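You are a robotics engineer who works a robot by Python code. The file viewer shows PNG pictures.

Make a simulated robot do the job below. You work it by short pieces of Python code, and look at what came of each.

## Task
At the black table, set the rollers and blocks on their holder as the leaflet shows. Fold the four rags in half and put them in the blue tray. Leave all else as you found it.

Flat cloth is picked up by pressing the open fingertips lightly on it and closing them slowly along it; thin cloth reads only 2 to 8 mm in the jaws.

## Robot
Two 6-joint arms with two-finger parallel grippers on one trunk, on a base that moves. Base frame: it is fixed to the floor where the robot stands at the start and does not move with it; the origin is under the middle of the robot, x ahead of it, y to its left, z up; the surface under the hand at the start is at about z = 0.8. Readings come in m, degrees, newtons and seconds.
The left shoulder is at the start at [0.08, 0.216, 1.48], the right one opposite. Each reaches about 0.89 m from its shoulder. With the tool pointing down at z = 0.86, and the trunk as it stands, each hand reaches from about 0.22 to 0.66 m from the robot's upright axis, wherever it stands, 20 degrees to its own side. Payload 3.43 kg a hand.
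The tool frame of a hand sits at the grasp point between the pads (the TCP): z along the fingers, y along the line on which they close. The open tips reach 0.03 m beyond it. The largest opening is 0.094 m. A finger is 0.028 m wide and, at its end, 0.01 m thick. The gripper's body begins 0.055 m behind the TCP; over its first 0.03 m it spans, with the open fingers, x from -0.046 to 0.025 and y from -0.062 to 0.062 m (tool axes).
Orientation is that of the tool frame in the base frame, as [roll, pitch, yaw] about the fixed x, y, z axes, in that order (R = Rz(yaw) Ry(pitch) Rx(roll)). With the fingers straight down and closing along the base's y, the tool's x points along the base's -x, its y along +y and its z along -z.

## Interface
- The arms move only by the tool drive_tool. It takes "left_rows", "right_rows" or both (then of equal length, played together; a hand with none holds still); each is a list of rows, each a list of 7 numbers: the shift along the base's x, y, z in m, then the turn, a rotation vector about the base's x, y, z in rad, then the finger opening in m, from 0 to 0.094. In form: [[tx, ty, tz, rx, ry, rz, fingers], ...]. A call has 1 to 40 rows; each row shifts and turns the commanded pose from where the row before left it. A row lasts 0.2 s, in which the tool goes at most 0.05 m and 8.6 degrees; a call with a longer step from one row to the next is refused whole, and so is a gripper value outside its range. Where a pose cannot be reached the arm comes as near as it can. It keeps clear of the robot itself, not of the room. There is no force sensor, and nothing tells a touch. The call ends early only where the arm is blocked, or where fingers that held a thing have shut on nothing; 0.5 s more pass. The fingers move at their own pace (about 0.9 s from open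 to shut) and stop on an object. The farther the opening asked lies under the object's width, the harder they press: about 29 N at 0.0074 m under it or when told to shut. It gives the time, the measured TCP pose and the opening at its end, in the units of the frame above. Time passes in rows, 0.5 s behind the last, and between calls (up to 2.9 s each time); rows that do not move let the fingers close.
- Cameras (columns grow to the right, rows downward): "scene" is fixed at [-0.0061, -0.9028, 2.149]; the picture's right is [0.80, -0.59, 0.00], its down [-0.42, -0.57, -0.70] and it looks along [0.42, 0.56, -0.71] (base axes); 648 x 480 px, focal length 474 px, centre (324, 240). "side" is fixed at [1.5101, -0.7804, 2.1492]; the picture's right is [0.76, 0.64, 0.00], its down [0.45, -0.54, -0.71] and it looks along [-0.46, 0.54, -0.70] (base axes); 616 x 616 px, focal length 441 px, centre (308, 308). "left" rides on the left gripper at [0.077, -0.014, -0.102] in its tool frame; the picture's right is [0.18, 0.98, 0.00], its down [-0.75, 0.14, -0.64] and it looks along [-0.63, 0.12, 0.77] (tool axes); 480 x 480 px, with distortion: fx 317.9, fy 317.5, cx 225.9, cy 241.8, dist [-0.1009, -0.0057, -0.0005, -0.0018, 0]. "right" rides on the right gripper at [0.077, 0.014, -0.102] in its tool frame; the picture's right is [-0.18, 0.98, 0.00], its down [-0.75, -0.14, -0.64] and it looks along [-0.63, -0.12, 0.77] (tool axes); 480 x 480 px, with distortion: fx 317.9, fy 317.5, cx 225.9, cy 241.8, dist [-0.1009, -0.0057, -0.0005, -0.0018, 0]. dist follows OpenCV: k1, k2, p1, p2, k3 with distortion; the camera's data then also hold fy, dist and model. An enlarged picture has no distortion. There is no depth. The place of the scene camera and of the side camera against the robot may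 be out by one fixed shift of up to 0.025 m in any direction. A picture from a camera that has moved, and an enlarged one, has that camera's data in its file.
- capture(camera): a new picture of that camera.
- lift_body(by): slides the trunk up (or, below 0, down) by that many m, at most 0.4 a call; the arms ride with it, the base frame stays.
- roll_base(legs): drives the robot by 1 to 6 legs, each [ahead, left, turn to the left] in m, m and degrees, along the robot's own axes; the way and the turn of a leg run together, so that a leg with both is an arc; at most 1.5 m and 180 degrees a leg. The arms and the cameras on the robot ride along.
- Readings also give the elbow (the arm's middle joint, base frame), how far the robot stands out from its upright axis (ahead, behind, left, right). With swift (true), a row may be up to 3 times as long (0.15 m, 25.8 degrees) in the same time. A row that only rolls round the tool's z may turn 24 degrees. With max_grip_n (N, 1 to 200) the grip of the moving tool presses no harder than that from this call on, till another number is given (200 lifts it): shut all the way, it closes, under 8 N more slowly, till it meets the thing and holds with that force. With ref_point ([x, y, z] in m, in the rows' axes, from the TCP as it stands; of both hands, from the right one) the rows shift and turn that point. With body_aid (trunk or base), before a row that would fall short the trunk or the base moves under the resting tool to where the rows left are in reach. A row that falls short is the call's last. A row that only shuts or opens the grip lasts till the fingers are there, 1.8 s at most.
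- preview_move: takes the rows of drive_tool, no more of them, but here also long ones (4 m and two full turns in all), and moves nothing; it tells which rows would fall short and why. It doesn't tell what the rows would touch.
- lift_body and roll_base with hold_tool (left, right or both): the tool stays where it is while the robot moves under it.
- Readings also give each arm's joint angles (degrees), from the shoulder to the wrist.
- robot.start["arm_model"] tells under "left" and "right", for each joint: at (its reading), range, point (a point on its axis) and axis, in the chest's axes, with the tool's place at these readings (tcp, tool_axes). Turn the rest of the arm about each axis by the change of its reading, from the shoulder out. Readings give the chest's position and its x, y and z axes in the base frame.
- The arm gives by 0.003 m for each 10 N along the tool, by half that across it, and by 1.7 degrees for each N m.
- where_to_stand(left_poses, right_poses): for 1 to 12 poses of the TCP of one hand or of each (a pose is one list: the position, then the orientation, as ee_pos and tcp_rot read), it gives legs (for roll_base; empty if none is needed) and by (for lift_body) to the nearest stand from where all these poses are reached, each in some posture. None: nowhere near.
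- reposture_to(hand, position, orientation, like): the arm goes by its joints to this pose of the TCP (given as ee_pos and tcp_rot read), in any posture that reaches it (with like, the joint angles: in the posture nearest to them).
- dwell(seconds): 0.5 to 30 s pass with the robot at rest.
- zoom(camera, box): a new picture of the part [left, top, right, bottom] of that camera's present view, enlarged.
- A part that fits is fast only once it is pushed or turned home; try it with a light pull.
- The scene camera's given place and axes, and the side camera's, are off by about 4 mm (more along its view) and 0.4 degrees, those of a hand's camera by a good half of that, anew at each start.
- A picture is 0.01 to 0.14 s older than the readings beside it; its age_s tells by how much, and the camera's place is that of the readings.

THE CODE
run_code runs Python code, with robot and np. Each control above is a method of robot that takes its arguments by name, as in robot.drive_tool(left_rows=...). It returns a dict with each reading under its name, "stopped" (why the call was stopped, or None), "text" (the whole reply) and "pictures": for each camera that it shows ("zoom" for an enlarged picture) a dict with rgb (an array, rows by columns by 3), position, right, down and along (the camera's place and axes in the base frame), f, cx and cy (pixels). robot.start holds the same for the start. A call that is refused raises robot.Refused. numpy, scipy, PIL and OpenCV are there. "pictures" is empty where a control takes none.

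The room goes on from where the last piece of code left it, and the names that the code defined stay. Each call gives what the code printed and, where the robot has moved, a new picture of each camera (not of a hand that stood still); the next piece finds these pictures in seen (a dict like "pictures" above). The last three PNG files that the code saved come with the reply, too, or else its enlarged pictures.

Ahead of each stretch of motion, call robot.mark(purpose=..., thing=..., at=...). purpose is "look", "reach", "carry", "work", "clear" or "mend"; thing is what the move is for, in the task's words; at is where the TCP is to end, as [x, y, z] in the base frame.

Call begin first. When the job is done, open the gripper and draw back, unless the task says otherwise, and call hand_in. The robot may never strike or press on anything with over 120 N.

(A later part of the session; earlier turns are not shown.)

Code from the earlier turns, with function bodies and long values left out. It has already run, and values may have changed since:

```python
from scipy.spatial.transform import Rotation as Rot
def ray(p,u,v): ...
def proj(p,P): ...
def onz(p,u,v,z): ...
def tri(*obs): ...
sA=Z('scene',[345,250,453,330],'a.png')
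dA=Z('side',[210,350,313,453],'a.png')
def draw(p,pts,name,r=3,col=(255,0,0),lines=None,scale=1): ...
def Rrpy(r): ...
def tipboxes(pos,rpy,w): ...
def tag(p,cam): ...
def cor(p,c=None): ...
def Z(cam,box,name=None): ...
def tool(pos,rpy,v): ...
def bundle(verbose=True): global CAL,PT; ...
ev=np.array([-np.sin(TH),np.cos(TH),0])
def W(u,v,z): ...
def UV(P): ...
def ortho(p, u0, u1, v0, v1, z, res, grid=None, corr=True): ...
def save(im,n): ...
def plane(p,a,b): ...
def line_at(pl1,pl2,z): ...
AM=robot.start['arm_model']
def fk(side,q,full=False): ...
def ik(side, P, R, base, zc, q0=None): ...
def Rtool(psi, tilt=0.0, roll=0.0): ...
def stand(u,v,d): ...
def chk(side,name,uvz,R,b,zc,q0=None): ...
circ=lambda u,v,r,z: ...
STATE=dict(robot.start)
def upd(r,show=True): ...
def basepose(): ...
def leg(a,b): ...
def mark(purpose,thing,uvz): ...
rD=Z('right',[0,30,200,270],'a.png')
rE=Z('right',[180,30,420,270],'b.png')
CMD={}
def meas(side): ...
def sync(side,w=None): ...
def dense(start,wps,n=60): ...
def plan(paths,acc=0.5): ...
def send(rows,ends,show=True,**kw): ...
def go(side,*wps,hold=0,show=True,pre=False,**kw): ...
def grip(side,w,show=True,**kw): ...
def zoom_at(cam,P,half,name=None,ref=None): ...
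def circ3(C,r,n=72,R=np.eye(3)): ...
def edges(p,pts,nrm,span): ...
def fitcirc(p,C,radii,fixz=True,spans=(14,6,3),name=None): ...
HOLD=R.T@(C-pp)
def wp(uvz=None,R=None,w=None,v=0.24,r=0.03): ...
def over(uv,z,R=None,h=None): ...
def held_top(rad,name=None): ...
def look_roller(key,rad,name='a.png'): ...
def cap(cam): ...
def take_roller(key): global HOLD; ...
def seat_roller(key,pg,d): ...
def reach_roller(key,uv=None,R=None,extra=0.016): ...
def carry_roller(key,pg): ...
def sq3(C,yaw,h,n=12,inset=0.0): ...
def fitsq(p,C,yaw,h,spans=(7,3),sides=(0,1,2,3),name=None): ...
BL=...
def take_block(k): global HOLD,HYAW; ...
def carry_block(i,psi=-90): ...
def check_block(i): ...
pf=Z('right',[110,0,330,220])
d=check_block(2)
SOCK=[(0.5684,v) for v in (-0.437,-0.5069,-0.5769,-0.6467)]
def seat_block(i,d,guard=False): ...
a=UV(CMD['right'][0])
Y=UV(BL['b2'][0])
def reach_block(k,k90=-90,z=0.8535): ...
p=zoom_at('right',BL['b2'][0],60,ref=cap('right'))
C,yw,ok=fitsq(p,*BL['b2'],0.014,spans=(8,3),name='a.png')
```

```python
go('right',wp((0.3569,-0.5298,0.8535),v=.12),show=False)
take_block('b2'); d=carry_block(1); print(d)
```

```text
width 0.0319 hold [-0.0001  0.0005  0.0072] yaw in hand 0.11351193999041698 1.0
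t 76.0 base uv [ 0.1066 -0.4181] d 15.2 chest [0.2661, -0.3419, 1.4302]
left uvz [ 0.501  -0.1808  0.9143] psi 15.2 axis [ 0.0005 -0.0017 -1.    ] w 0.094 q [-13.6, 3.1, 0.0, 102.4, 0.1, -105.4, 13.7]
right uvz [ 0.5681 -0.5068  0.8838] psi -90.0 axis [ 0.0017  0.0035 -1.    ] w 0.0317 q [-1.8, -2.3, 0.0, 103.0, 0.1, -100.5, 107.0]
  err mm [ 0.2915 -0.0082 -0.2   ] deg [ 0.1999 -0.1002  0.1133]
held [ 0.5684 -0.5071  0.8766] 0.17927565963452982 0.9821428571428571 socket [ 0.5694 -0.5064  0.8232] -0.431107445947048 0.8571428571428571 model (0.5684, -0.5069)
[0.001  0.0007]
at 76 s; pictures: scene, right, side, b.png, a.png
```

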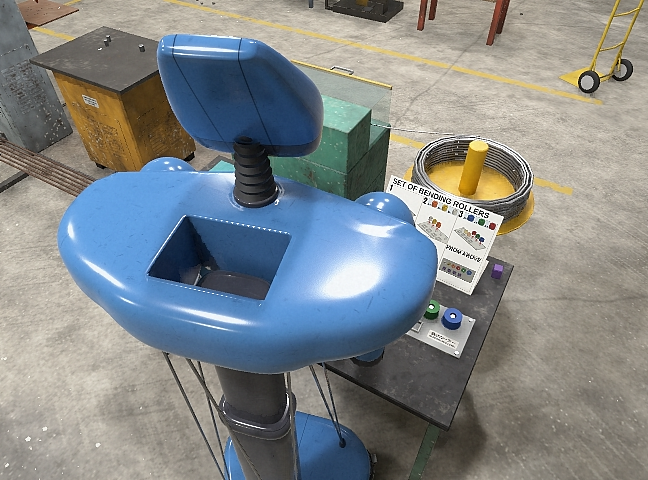

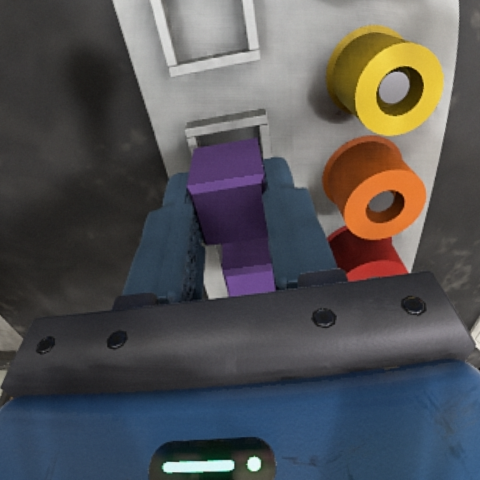

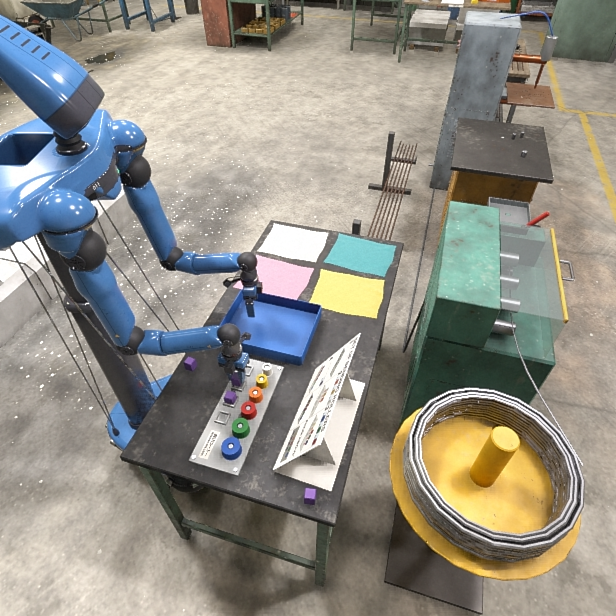

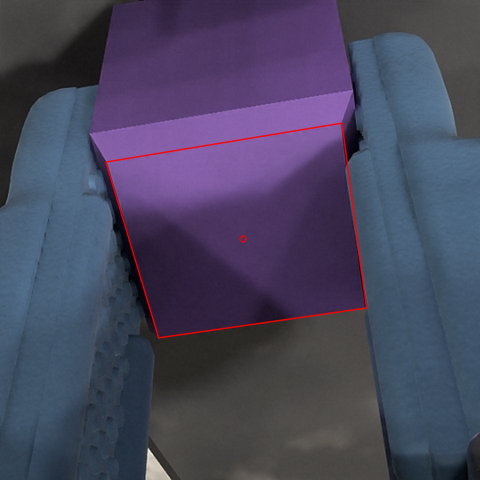

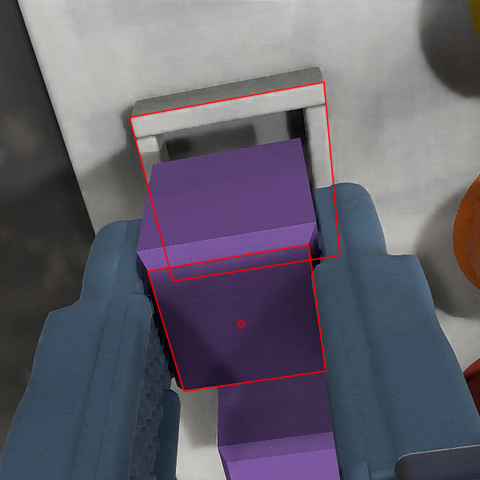

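```python
seat_block(1,d*0.7)
reach_block('b1'); take_block('b1'); d=carry_block(0); print(d)
```

```text
seated at 0.8638 expected 0.8635004903531026
t 80.0 base uv [ 0.1066 -0.4181] d 15.2 chest [0.2657, -0.3421, 1.4302]
left uvz [ 0.5008 -0.1808  0.9144] psi 15.2 axis [ 0.0005 -0.0017 -1.    ] w 0.094 q [-13.6, 3.1, 0.0, 102.4, 0.1, -105.4, 13.7]
right uvz [ 0.3602 -0.4752  0.854 ] psi -96.2 axis [ 0.0035 -0.0004 -1.    ] w 0.0468 q [-32.9, -28.5, 0.0, 118.9, -0.2, -90.2, 144.3]
  err mm [-0.2507  0.1138  0.5   ] deg [-0.0216 -0.1988  0.0111]
width 0.0319 hold [0.0008 0.0005 0.0072] yaw in hand 0.14165033897887724 1.0
t 83.3 base uv [ 0.1066 -0.4181] d 15.2 chest [0.2661, -0.3419, 1.4302]
left uvz [ 0.501  -0.1808  0.9142] psi 15.2 axis [ 0.0005 -0.0017 -1.    ] w 0.094 q [-13.6, 3.1, 0.0, 102.4, 0.1, -105.4, 13.7]
right uvz [ 0.5673 -0.4383  0.8839] psi -90.3 axis [ 0.007  -0.0018 -1.    ] w 0.0317 q [-12.3, 1.6, 0.0, 98.7, -0.2, -100.0, 117.7]
  err mm [-0.6266 -0.5639 -0.1   ] deg [-0.1015 -0.3996 -0.158 ]
held [ 0.5677 -0.4375  0.8767] -0.2778240080636614 0.8928571428571429 socket [ 0.5688 -0.4364  0.8232] -0.2919065415069177 0.8055555555555556 model (0.5684, -0.437)
[0.0011 0.0011]
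at 83 s; pictures: scene, right, side, b.png, a.png
```

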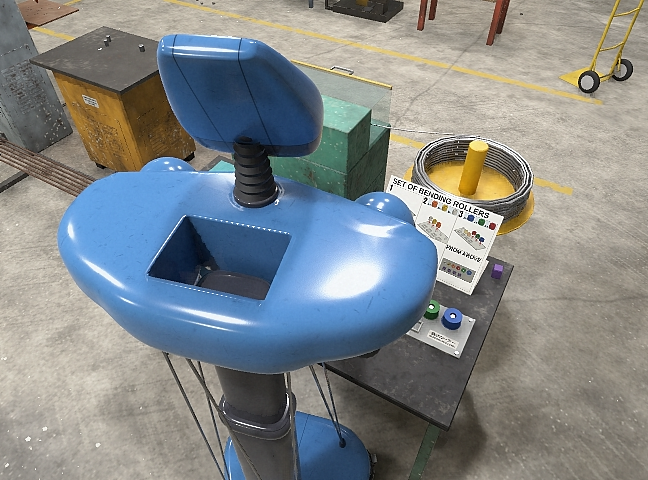

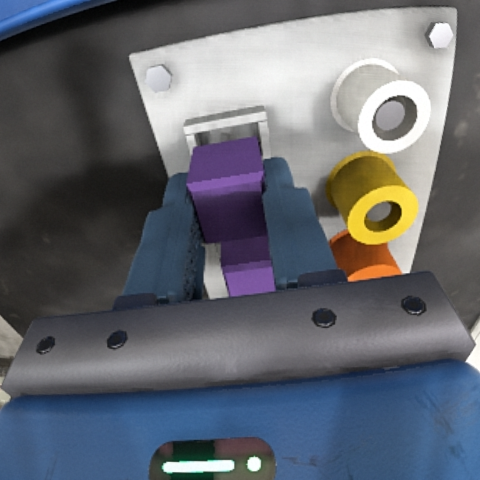

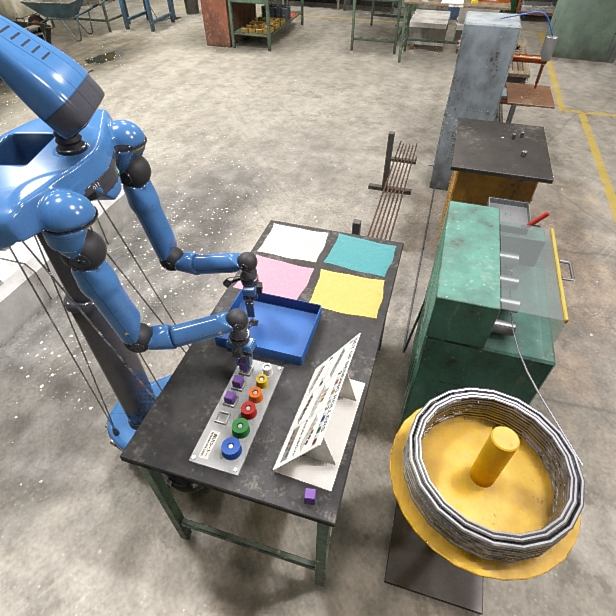

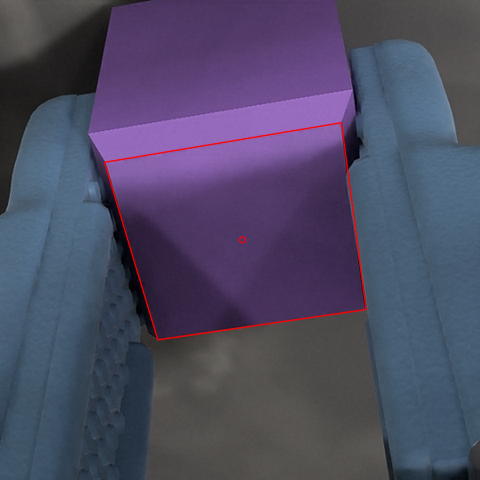

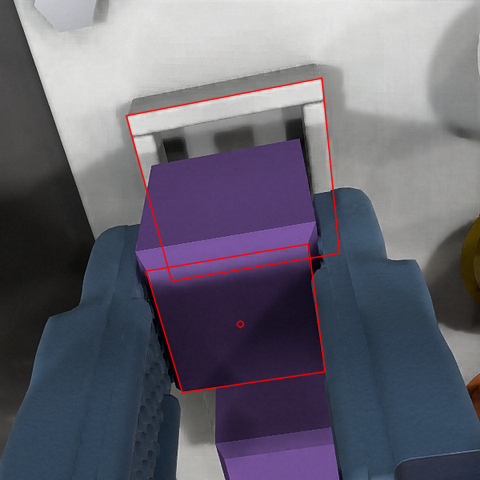

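```python
seat_block(0,d*0.7)
B=stand(0.36,-1.25,70)
BL['b4']=[W(0.9301,-0.8188,0.8465),9.0]
R4=Rtool(99,20); G4=UV(W(0.9301,-0.8188,0.835)-0.018*R4[:,2]); print(G4)
q0=list(AM['right']['at'])
for z in (0,0.07):
    chk('right','b4',G4+[0,0,z],R4,B,1.43,q0); chk('right','s4',(0.5684,-0.653,0.862+z),Rtool(90,20),B,1.43,q0)
way=[basepose(),stand(-0.10,-0.80,25),stand(0.02,-1.19,45),B]
LEGS=[leg(a,b) for a,b in zip(way[:-1],way[1:])]; print(LEGS)
def roll_sim(b0,legs,n=12):
    out=[np.array(b0,float)]
    for a,l,t in legs:
        for i in range(n):
            x,y,h=out[-1]; hm=np.radians(h+t/n/2); out.append(np.array([x+(a*np.cos(hm)-l*np.sin(hm))/n,y+(a*np.sin(hm)+l*np.cos(hm))/n,h+t/n]))
    return np.array(out)
S=roll_sim(basepose(),LEGS); uv=UV(np.c_[S[:,:2],S[:,2]*0])[:,:2]
print('min to leg',np.linalg.norm(uv-[0.355,-0.835],axis=1).min())
for nm,o in (('L',(0.442,0.128)),('R',(0.42,-0.30))):
    h=np.radians(S[:,2]-23.5); print(nm,np.round(np.c_[uv[:,0]+o[0]*np.cos(h)-o[1]*np.sin(h),uv[:,1]+o[0]*np.sin(h)+o[1]*np.cos(h)][::3],2).tolist())
```

```text
seated at 0.8638 expected 0.8635009094194182
[ 0.9311 -0.8249  0.8519]
b4       [ 25.  25.   0.  58.  17. -72. -57.] err 0.0 elbow [ 0.251 -0.295  1.119]
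s4       [-22.  31.   0.  51.  -1. -62.   3.] err 0.0 elbow [ 0.281 -0.133  1.138]
b4       [ 25.  24.   0.  73.  16. -85. -54.] err 0.0 elbow [ 0.243 -0.291  1.114]
s4       [-22.  29.   0.  67.  -1. -76.   2.] err 0.0 elbow [ 0.271 -0.137  1.13 ]
[[-0.3258316432260532, -0.28635441323006167, 9.845560792374357], [-0.12603546763009435, -0.39027687284930723, 20.0], [0.13313197162208115, -0.3215356653699564, 25.0]]
min to leg 0.415050679217158
L [[0.5, -0.18], [0.43, -0.26], [0.37, -0.33], [0.3, -0.41], [0.25, -0.5], [0.24, -0.57], [0.23, -0.64], [0.23, -0.71], [0.24, -0.79], [0.28, -0.79], [0.32, -0.8], [0.35, -0.8], [0.39, -0.79]]
R [[0.59, -0.6], [0.54, -0.67], [0.49, -0.74], [0.45, -0.82], [0.41, -0.89], [0.43, -0.95], [0.46, -1.01], [0.49, -1.06], [0.53, -1.11], [0.6, -1.08], [0.67, -1.05], [0.73, -1.01], [0.79, -0.96]]
at 85 s; pictures: scene, right, side
```

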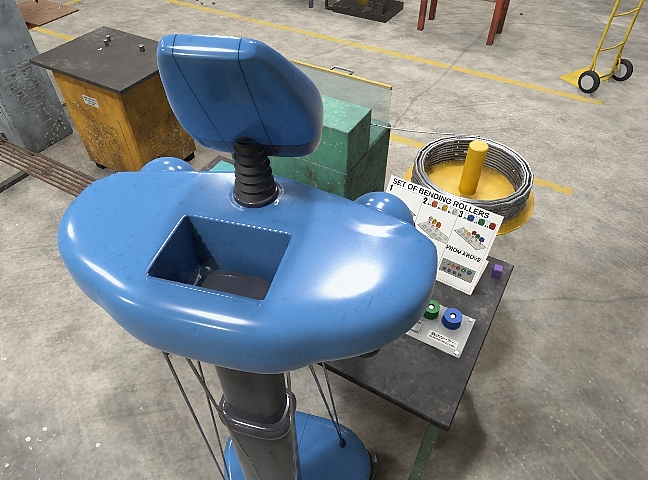

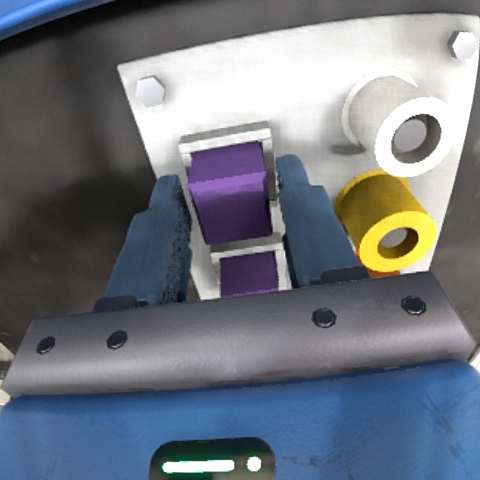

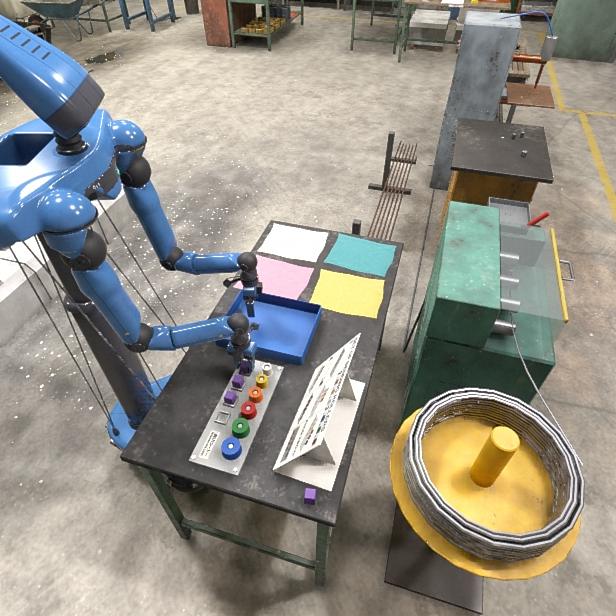

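```python
a=UV(CMD['right'][0])
go('right',wp((a[0],a[1],0.93),r=.02),wp((0.59,-0.60,0.935),Rtool(-65),w=0.05),show=False)
mark('reach','block',G4)
r=upd(robot.roll_base(legs=[LEGS[0]])); sync('right'); sync('left')
p=r['pictures']['right']; draw(cor(p),[],'a.png',lines=[circ(.36,-1.25,.33,0),circ(.02,-1.19,.33,0)])
```

```text
t 90.0 base uv [-0.0895 -0.8076] d 25.6 chest [0.2407, -0.7766, 1.4302]
left uvz [ 0.2555 -0.5035  0.9139] psi 25.4 axis [ 0.0007 -0.0016 -1.    ] w 0.094 q [-13.6, 3.1, 0.0, 102.4, 0.1, -105.4, 13.7]
right uvz [ 0.417  -0.9005  0.9347] psi -54.7 axis [ 0.0053  0.0016 -1.    ] w 0.0488 q [14.1, -0.2, 0.0, 109.9, 0.1, -109.4, 66.1]
Traceback (most recent call last):
  File "code42", line 6, in <module>
    p=r['pictures']['right']; draw(cor(p),[],'a.png',lines=[circ(.36,-1.25,.33,0),circ(.02,-1.19,.33,0)])
      ~~~~~~~~~~~~~^^^^^^^^^
KeyError: 'right'
at 90 s; pictures: scene, right, left, side
```

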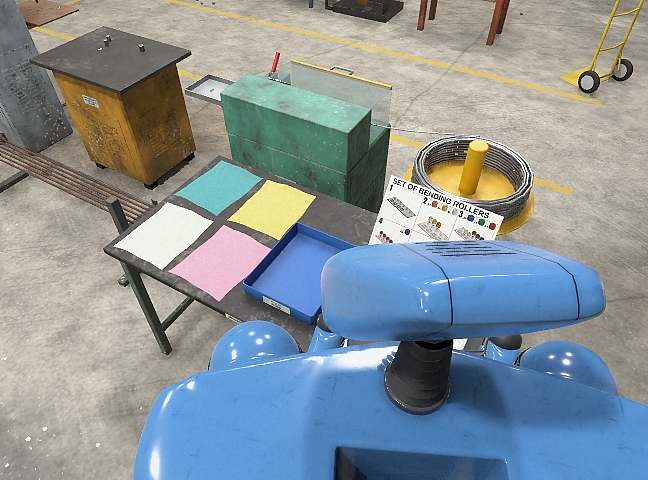

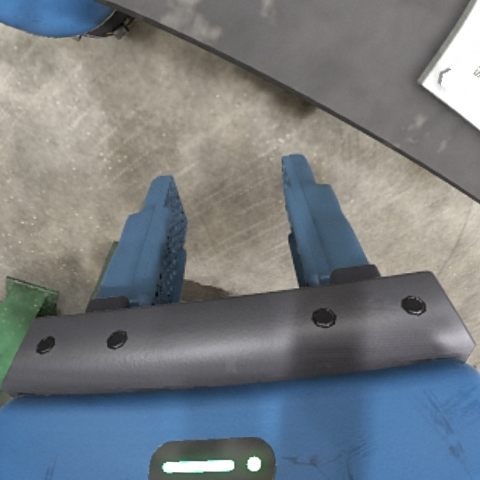

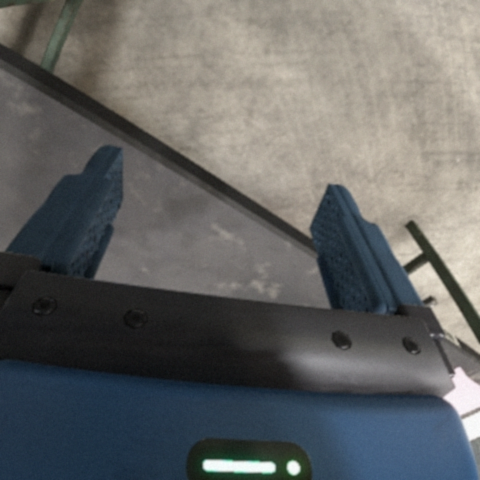

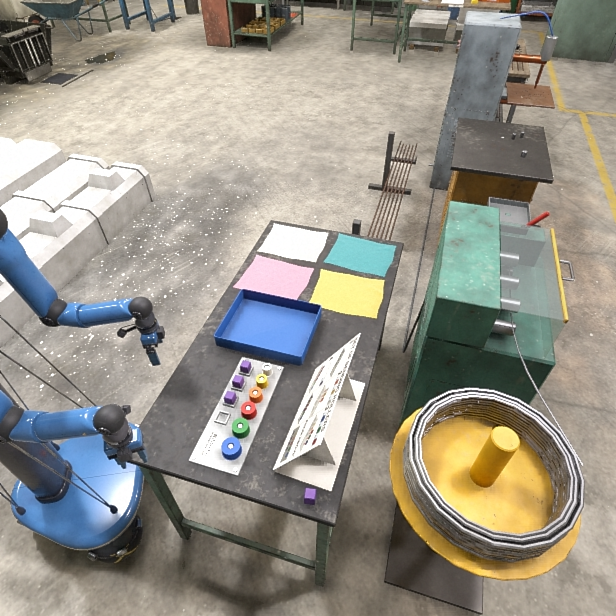

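```python
p=dict(seen['right']); p['cam']='right'
draw(cor(p),[],'a.png',lines=[circ(.36,-1.25,.35,0),circ(.02,-1.19,.35,0)],scale=1.5)
print([UV(onz(cor(p),*x,0)) for x in [(58,292),(8,277),(115,245)]])
sG=Z('scene',[100,145,330,315],'b.png'); sG1=Z('scene',[100,190,262,310]); sG2=Z('scene',[165,145,327,265])
dG1=Z('side',[225,215,345,335]); dG2=Z('side',[295,220,415,340])
save(np.vstack([ortho(sG,0.28,1.03,-0.38,0.57,0.803,0.001,0.05)]),'c.png')
```

```text
[array([ 0.115 , -2.2796,  0.    ]), array([-0.1377, -2.2798,  0.    ]), array([ 0.3208, -1.8379,  0.    ])]
at 90 s; pictures: a.png, b.png, c.png
```

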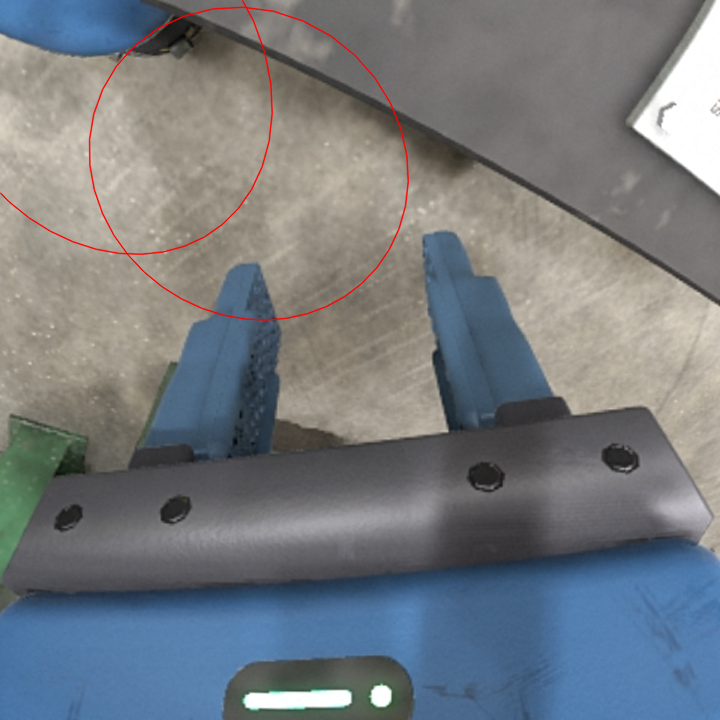

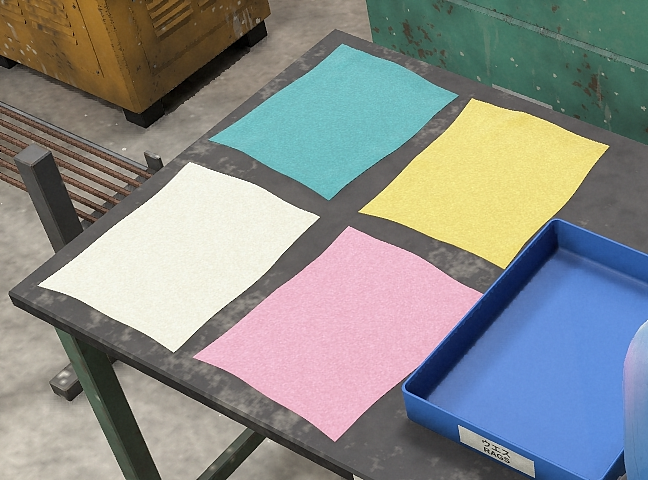

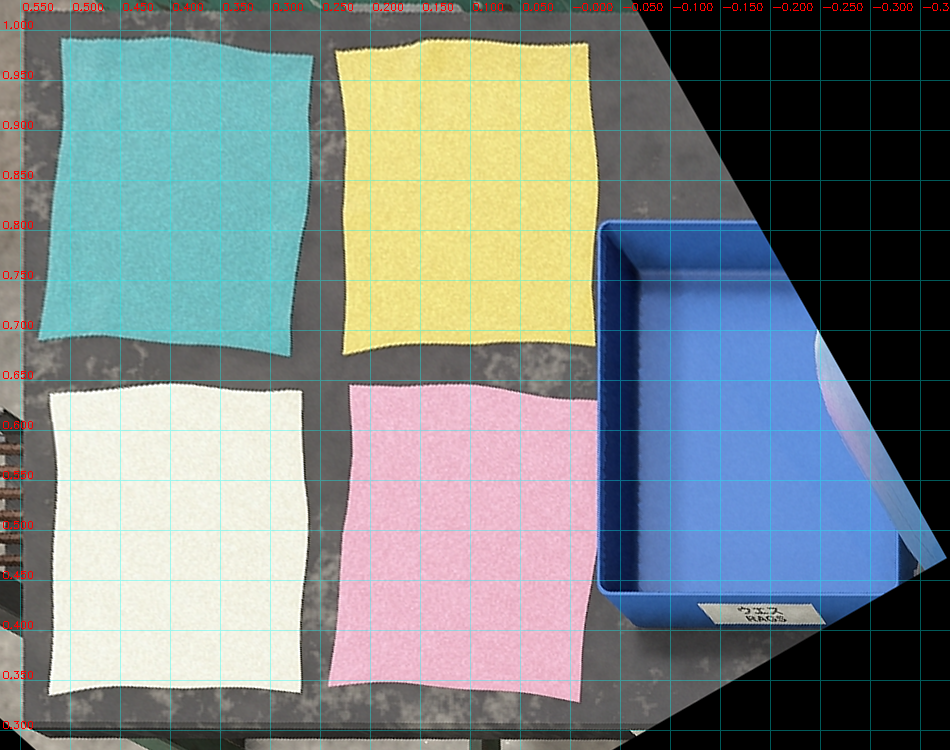

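```python
pq=Z('right',[0,170,280,450],'a.png')
```

```text
at 90 s; pictures: a.png
```

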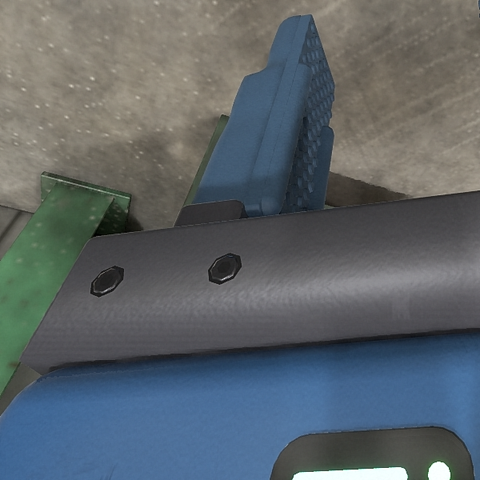

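```python
way=[basepose(),stand(0.02,-1.18,45),stand(0.36,-1.245,70)]
upd(robot.roll_base(legs=[leg(a,b) for a,b in zip(way[:-1],way[1:])])); sync('right'); sync('left')
for z in (0,0.07):
    chk('right','b4',G4+[0,0,z],R4,basepose(),1.43,q0); chk('right','s4',(0.5684,-0.653,0.862+z),Rtool(90,20),basepose(),1.43,q0)
w=[wp((G4[0],G4[1]-0.045,0.925),R4,r=.03),wp((G4[0],G4[1]-0.012,0.89),v=.13)]
print(go('right',*w,pre=True))
```

```text
t 94.8 base uv [ 0.3682 -1.2566] d 69.6 chest [0.8421, -1.0055, 1.4302]
left uvz [ 0.4031 -0.7986  0.9145] psi 69.8 axis [-0.0016  0.0006 -1.    ] w 0.094 q [-13.6, 3.1, 0.0, 102.3, 0.0, -105.5, 13.7]
right uvz [ 0.7962 -0.9695  0.9338] psi -10.4 axis [-0.0008  0.0055 -1.    ] w 0.0488 q [14.1, -0.1, 0.0, 109.9, 0.1, -109.4, 66.0]
b4       [ 23.  25.   0.  58.  17. -72. -56.] err 0.0 elbow [ 0.252 -0.288  1.118]
s4       [-24.  33.   0.  47.  -1. -60.   4.] err 0.0 elbow [ 0.29  -0.123  1.147]
b4       [ 23.  24.   0.  73.  16. -85. -52.] err 0.0 elbow [ 0.244 -0.285  1.113]
s4       [-24.  31.   0.  64.  -1. -74.   4.] err 0.0 elbow [ 0.278 -0.128  1.137]
every row is in reach
at 95 s; pictures: scene, right, left, side
```

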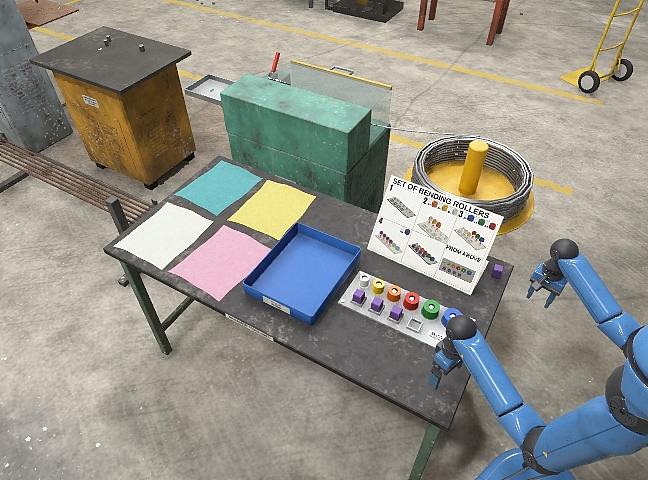

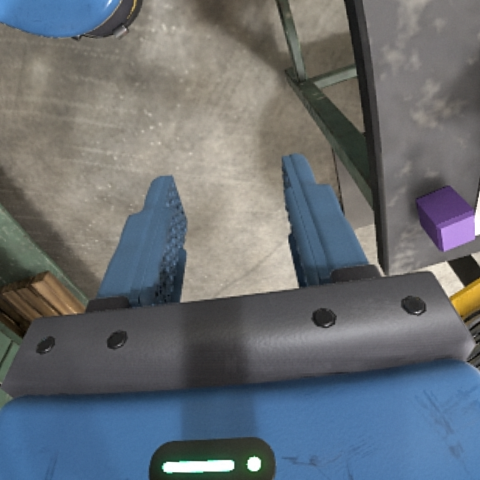

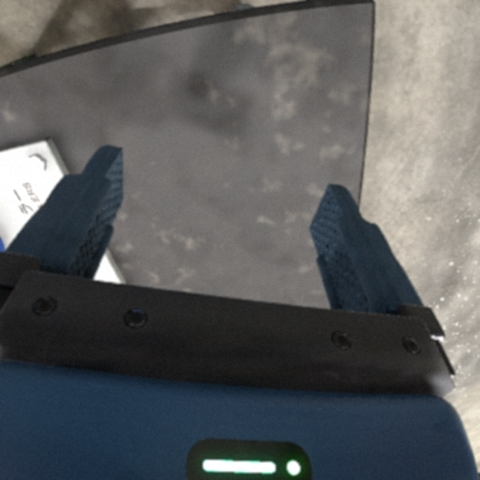

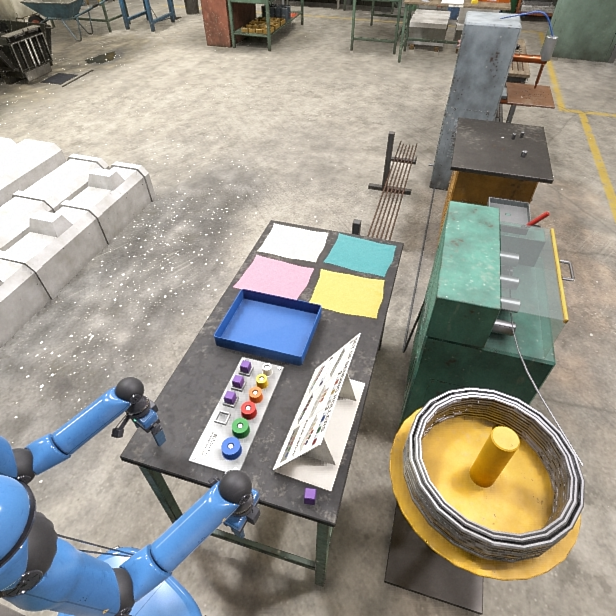

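```python
r=go('right',*w)
p=zoom_at('right',BL['b4'][0],60,ref=cap('right')); C,yw,ok=fitsq(p,*BL['b4'],0.014,spans=(10,3),name='a.png'); print(UV(C),yw,ok,UV(BL['b4'][0]))
p=zoom_at('scene',W(0.93,-0.84,0.95),70,'b.png')
```

```text
t 98.7 base uv [ 0.3682 -1.2565] d 69.6 chest [0.8382, -1.0067, 1.4302]
left uvz [ 0.4006 -0.7983  0.9144] psi 69.8 axis [ 0.0016 -0.0006 -1.    ] w 0.094 q [-13.6, 3.1, 0.0, 102.4, 0.1, -105.4, 13.7]
right uvz [ 0.9288 -0.8367  0.8912] psi 99.0 axis [-0.0555  0.3392 -0.9391] w 0.0488 q [24.1, 22.3, 0.0, 69.8, 16.4, -80.3, -54.5]
  err mm [-2.2436  0.2223  1.2   ] deg [0.0841 0.1084 0.0343]
[ 0.9299 -0.82    0.8465] 8.303452377320015 0.7872340425531915 [ 0.9301 -0.8188  0.8465]
at 99 s; pictures: scene, right, side, a.png, b.png
```

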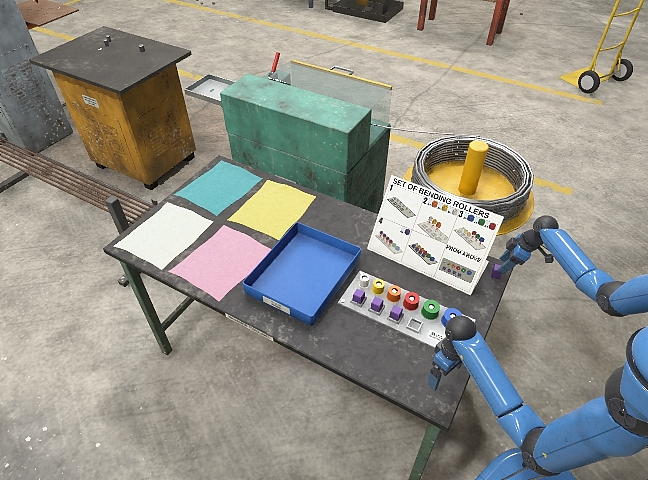

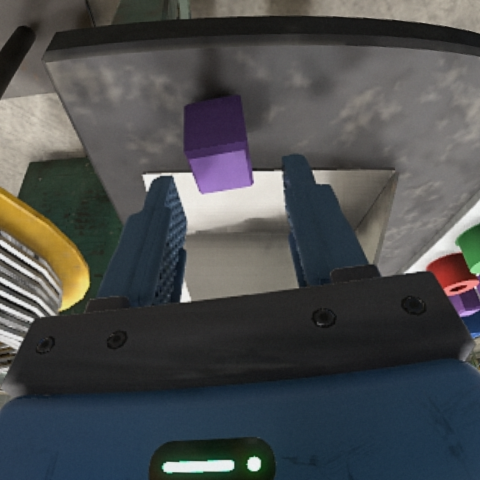

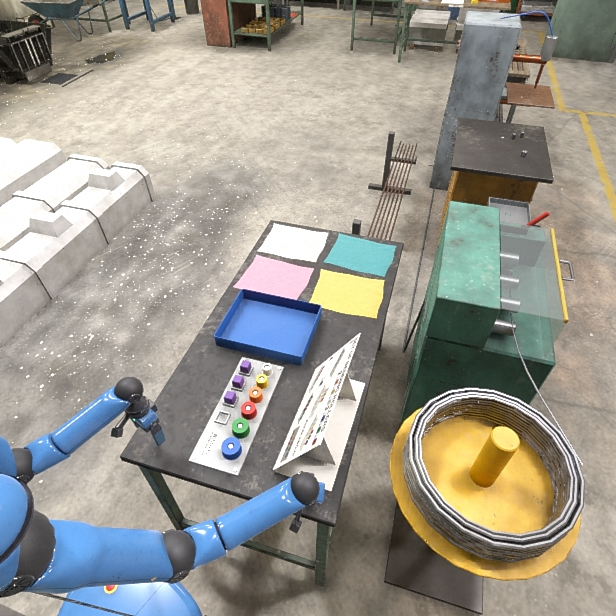

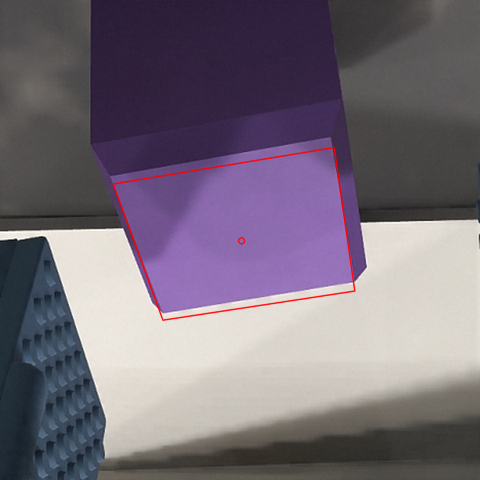

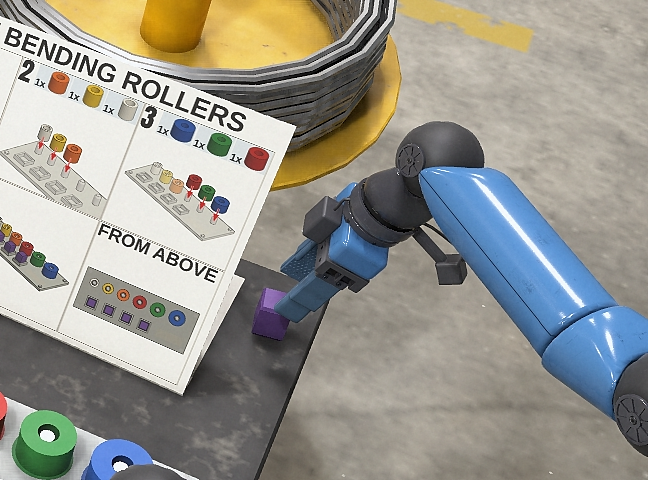

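```python
sync('right')
p=zoom_at('right',BL['b4'][0],60,ref=cap('right'))
for z in (0.8455,0.8465):
    C,yw,ok=fitsq(p,W(0.9299,-0.8215,z),8.8,0.014,spans=(7,4,3)); print(UV(C),yw,ok)
G=UV(W(0.9301,-0.8197,0.835)-0.018*R4[:,2])
go('right',wp(G,R4,v=.1),show=False)
r=grip('right',0.0,max_grip_n=25)
p=zoom_at('right',BL['b4'][0],70,ref=cap('right'))
for z in (0.8455,0.8465):
    C,yw,ok=fitsq(p,W(0.9301,-0.8195,z),9,0.014,spans=(10,4,3),name='a.png'); print(UV(C),yw,ok)
ps=zoom_at('scene',BL['b4'][0],40); C2,yw2,ok2=fitsq(ps,*BL['b4'],0.014,spans=(4,3),name='b.png'); print(UV(C2),yw2,ok2)
```

```text
[ 0.9301 -0.8205  0.8455] 9.123703037137131 1.0
[ 0.9301 -0.8216  0.8465] 9.072321622714751 0.9821428571428571
t 100.8 base uv [ 0.3682 -1.2566] d 69.6 chest [0.8383, -1.0067, 1.4302]
left uvz [ 0.4006 -0.7983  0.9144] psi 69.8 axis [ 0.0016 -0.0006 -1.    ] w 0.094 q [-13.6, 3.1, 0.0, 102.4, 0.1, -105.4, 13.7]
right uvz [ 0.9315 -0.8254  0.8519] psi 99.0 axis [-0.056   0.3424 -0.9379] w 0.0319 q [23.4, 25.5, 0.0, 57.7, 17.0, -71.4, -56.5]
  err mm [ 0.4681  0.3743 -0.0145] deg [0.2816 0.1397 0.0344]
[ 0.9296 -0.8203  0.8455] 9.139632732217448 0.9821428571428571
[ 0.9298 -0.8218  0.8465] 9.04984242388147 1.0
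[ 0.9301 -0.8191  0.8465] 8.861275964750694 0.5686274509803921
at 101 s; pictures: scene, right, side, a.png, b.png
```

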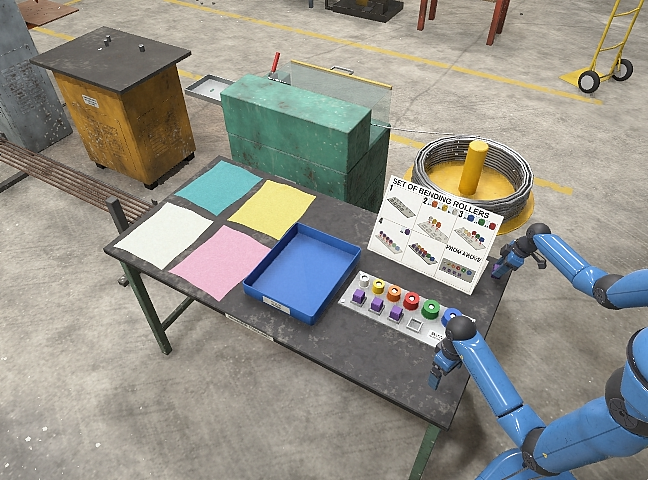

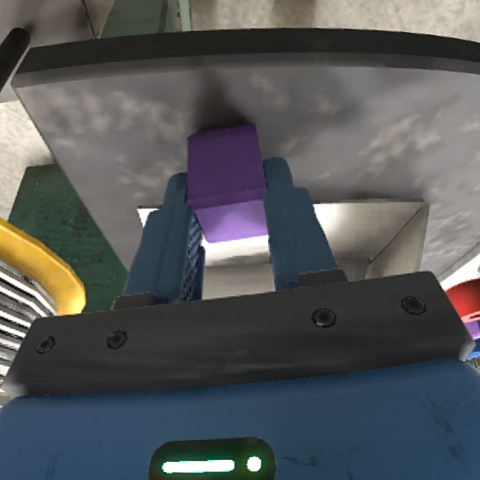

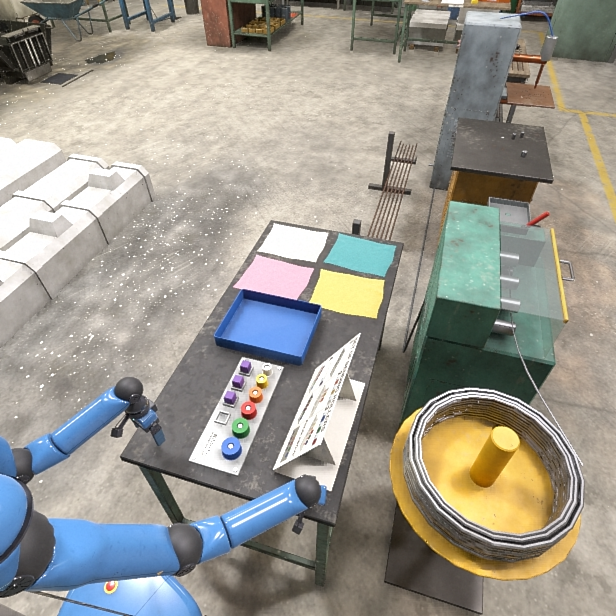

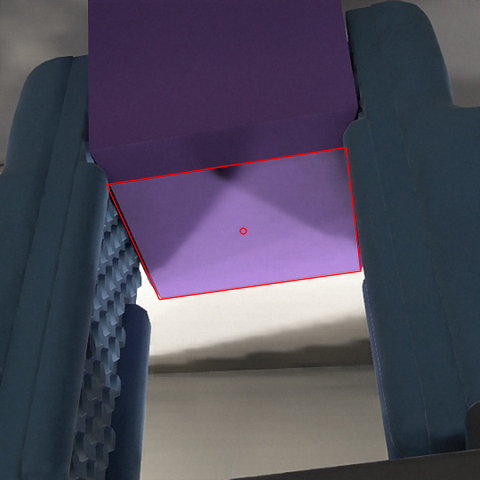

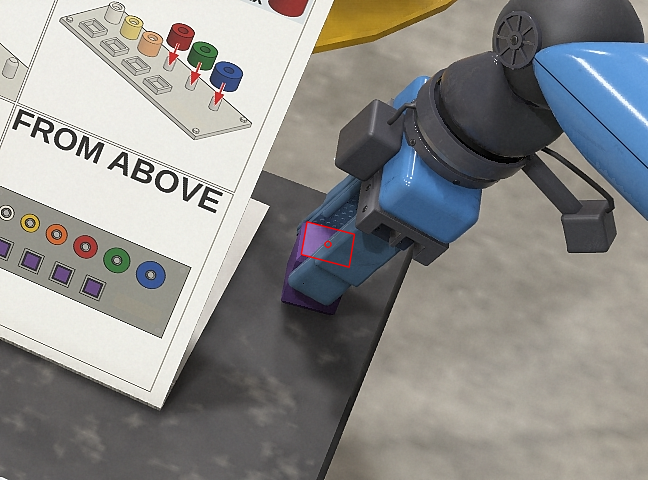

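```python
pp,R=meas('right'); HOLD=R.T@(W(0.9297,-0.8202,0.8455)-pp); print(HOLD)
Rb=Rtool(90,20); mark('carry','block',(*SOCK[3],0.862)); a=UV(CMD['right'][0])
w=[wp((a[0],a[1]-0.004,0.875),r=.015),wp((0.90,-0.855,0.925),r=.04),wp((0.70,-0.82,0.925),Rb,r=.08),wp(over(SOCK[3],0.92,Rb),r=.018),wp(over(SOCK[3],0.884,Rb),v=.12)]
print(go('right',*w,pre=True)); go('right',*w)
ref=cap('right'); pp,R=meas('right'); C0=pp+R@HOLD; D=W(*SOCK[3],0.8228)
p=zoom_at('right',(C0+D)/2,100,ref=ref); C,yw,ok=fitsq(p,C0,0,0.014,spans=(5,3))
D2,yd,ok2=fitsq(p,D,0,0.0217,spans=(6,3),sides=(2,3,0))
draw(cor(p),[C],'a.png',lines=list(sq3(C,yw,.014,2))+list(sq3(D2,yd,.0217,2)))
print('held',UV(C),yw,ok,'socket',UV(D2),yd,ok2,'model',SOCK[3])
for cam,n in (('scene','b.png'),('side','c.png')):
    ps=zoom_at(cam,(C0+D)/2,35); draw(cor(ps),[],n,lines=list(sq3(C-[0,0,.005],yw,.016,2))+list(sq3(C-[0,0,.040],yw,.016,2))+list(sq3(D,0,.0217,2)))
```

```text
[-0.0029  0.001   0.0079]
every row is in reach
t 104.0 base uv [ 0.3682 -1.2566] d 69.6 chest [0.8383, -1.0059, 1.4302]
left uvz [ 0.4009 -0.7979  0.9141] psi 69.8 axis [ 0.0016 -0.0006 -1.    ] w 0.094 q [-13.6, 3.1, 0.0, 102.4, 0.1, -105.4, 13.7]
right uvz [ 0.5688 -0.6519  0.8831] psi 90.3 axis [ 0.0034  0.3453 -0.9385] w 0.0317 q [-23.4, 31.7, 0.0, 53.2, -1.4, -64.7, 3.3]
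  err mm [-0.5421  0.2041 -0.9   ] deg [ 0.2007 -0.2812  0.1969]
held [ 0.568  -0.6469  0.8767] 0.626363745709721 0.9107142857142857 socket [ 0.5675 -0.6474  0.8228] -0.3775867623689385 0.8461538461538461 model (0.5684, -0.6467)
at 104 s; pictures: scene, right, side, a.png, b.png, c.png
```

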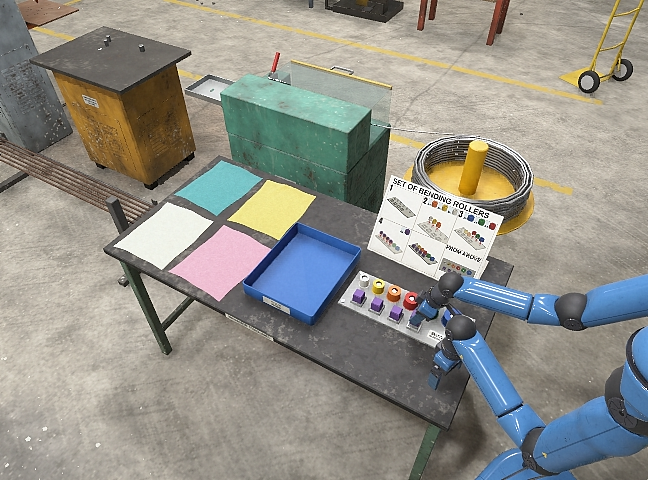

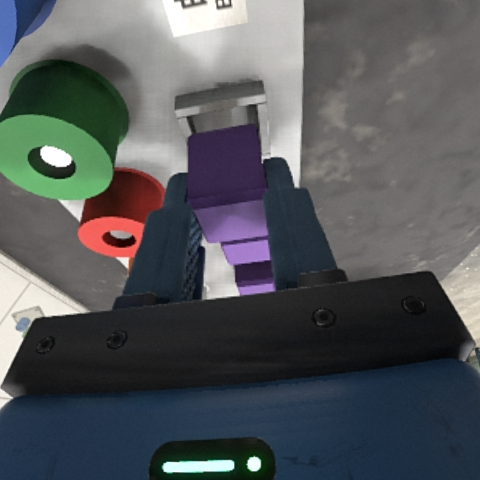

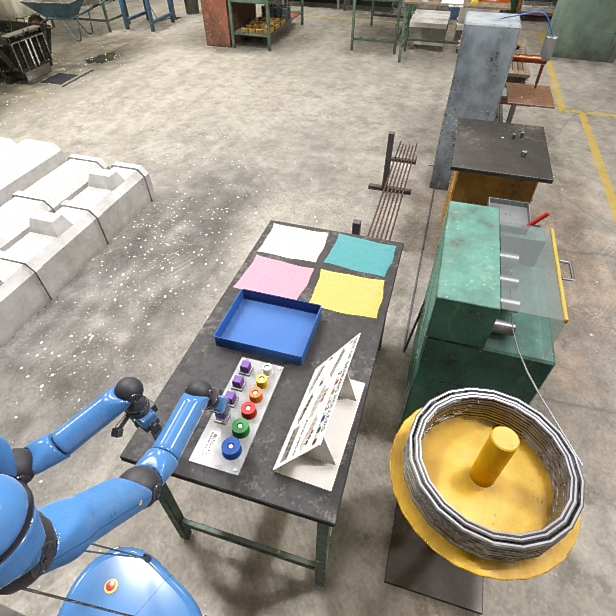

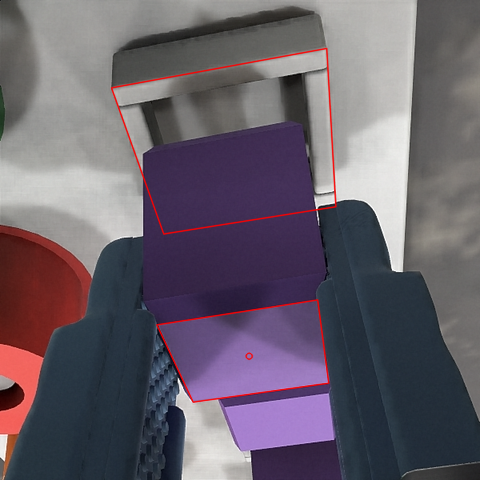

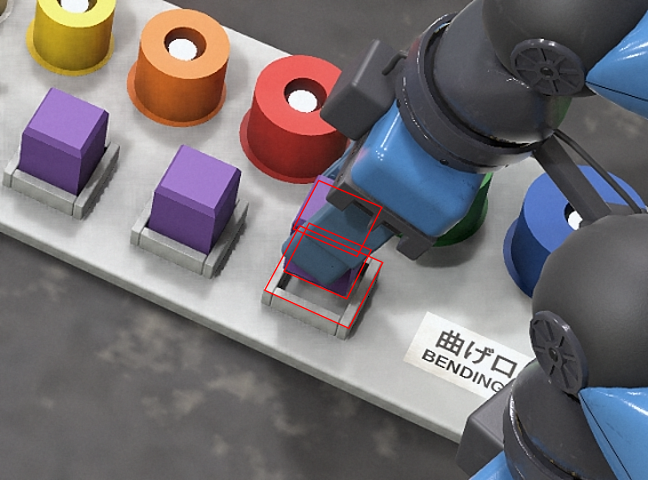

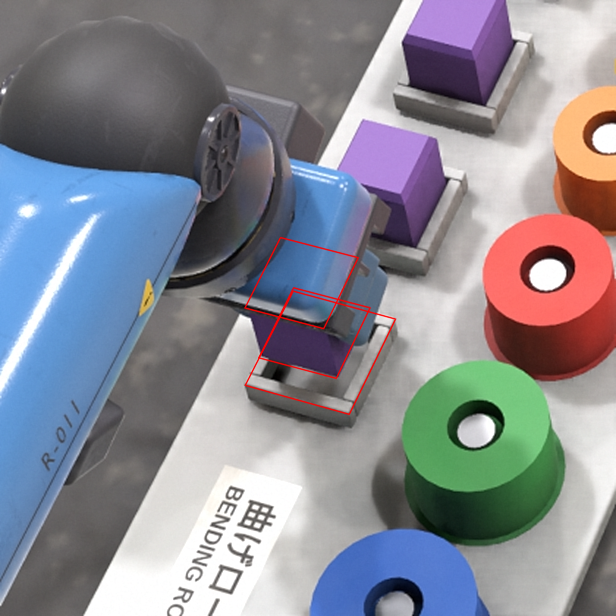

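```python
a=UV(CMD['right'][0]); a[:2]+=[-0.0003,-0.0003]
go('right',wp((a[0],a[1],0.881),v=.06,r=.002),wp((a[0],a[1],0.8598),v=.04))
z=meas('right')[0][2]; assert z<0.8635
mark('clear','block',(*SOCK[3],0.93)); grip('right',0.044,show=False)
def Rrag(side,tau=0.,yaw=0.):
    return Rot.from_euler('z',yaw,degrees=True).as_matrix()@Rot.from_rotvec(-np.radians(tau)*ev).as_matrix()@Rtool(-90 if side=='left' else 90)
PS=stand(0.14,0.10,0); QL=[0,10,0,95,0,-100,-80]; QR=[0,10,0,95,0,-100,-80]
for nm,(u,v,z,tau,zc) in dict(pink=(.488,.105,.832,0,1.43),white=(.49,.394,.832,0,1.43),wlift=(.52,.394,1.03,25,1.43),plift=(.52,.1,1.03,25,1.43),yel=(.834,.103,.832,0,1.27),
    tray0=(.72,-.206,1.03,25,1.43),tray1=(.70,-.206,.96,25,1.43),tray2=(.56,-.206,.835,40,1.43),trayN=(.44,-.206,.84,10,1.43)).items():
    for s,sg,q in (('left',1,QL),('right',-1,QR)): chk(s,nm+s[0],(u,v+sg*.095,z),Rrag(s,tau),PS,zc,q)
```

```text
t 105.2 base uv [ 0.3682 -1.2566] d 69.6 chest [0.8385, -1.0077, 1.4303]
left uvz [ 0.4007 -0.7989  0.9147] psi 69.8 axis [ 0.0022  0.001  -1.    ] w 0.094 q [-13.6, 3.1, 0.0, 102.3, 0.1, -105.4, 13.7]
right uvz [ 0.5692 -0.6521  0.862 ] psi 90.3 axis [ 0.0017  0.3469 -0.9379] w 0.0317 q [-23.3, 33.2, 0.0, 46.4, -1.3, -59.4, 3.3]
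  err mm [0.0848 0.2529 2.2   ] deg [ 0.3005 -0.187   0.2311]
pinkl    [-23. -10.   0. 101.   0. -91. -67.] err 0.0 elbow [0.056 0.226 1.067]
pinkr    [-25.  -9.   0. 101.   0. -91. -65.] err 0.0 elbow [ 0.06  -0.225  1.067]
whitel   [  33.   -5.    0.   97.   -0.  -91. -123.] err 0.0 elbow [0.082 0.217 1.066]
whiter   [-57.  25.   0.  58.   0. -82. -33.] err 0.0 elbow [ 0.181 -0.06   1.117]
wliftl   [  39.   -7.    0.  132.   16. -104. -122.] err 0.0 elbow [0.074 0.211 1.066]
wliftr   [ -63.   21.    0.   95.  -23. -104.  -35.] err 0.0 elbow [ 0.156 -0.068  1.106]
pliftl   [ -29.  -12.    0.  136.  -12. -102.  -65.] err 0.0 elbow [0.047 0.234 1.068]
pliftr   [ -29.  -12.    0.  136.  -12. -102.  -65.] err 0.0 elbow [ 0.047 -0.234  1.068]
yell     [-11.  52.   0.  38.  -0. -90. -79.] err 0.0 elbow [0.382 0.158 1.076]
yelr     [-11.  52.   0.  37.   0. -89. -79.] err 0.0 elbow [ 0.383 -0.155  1.078]
tray0l   [-46.  43.   0.  58. -18. -83. -45.] err 0.0 elbow [0.271 0.018 1.192]
tray0r   [  24.   19.    0.   98.   10.  -95. -111.] err 0.0 elbow [ 0.221 -0.279  1.101]
tray1l   [-47.  40.   0.  51. -19. -74. -40.] err 0.0 elbow [0.258 0.023 1.178]
tray1r   [  25.   14.    0.   94.   10.  -85. -114.] err 0.0 elbow [ 0.189 -0.267  1.087]
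tray2l   [-64.  24.   0.  51. -41. -61. -10.] err 0.0 elbow [0.158 0.055 1.113]
tray2r   [  42.  -11.    0.   94.   31.  -55. -143.] err 0.0 elbow [ 0.056 -0.194  1.067]
trayNl   [-67.  19.   0.  68.  -9. -83. -23.] err 0.0 elbow [0.139 0.078 1.098]
trayNr   [  45.  -15.    0.  106.    7.  -84. -135.] err 0.0 elbow [ 0.04  -0.175  1.07 ]
at 106 s; pictures: scene, right, side
```

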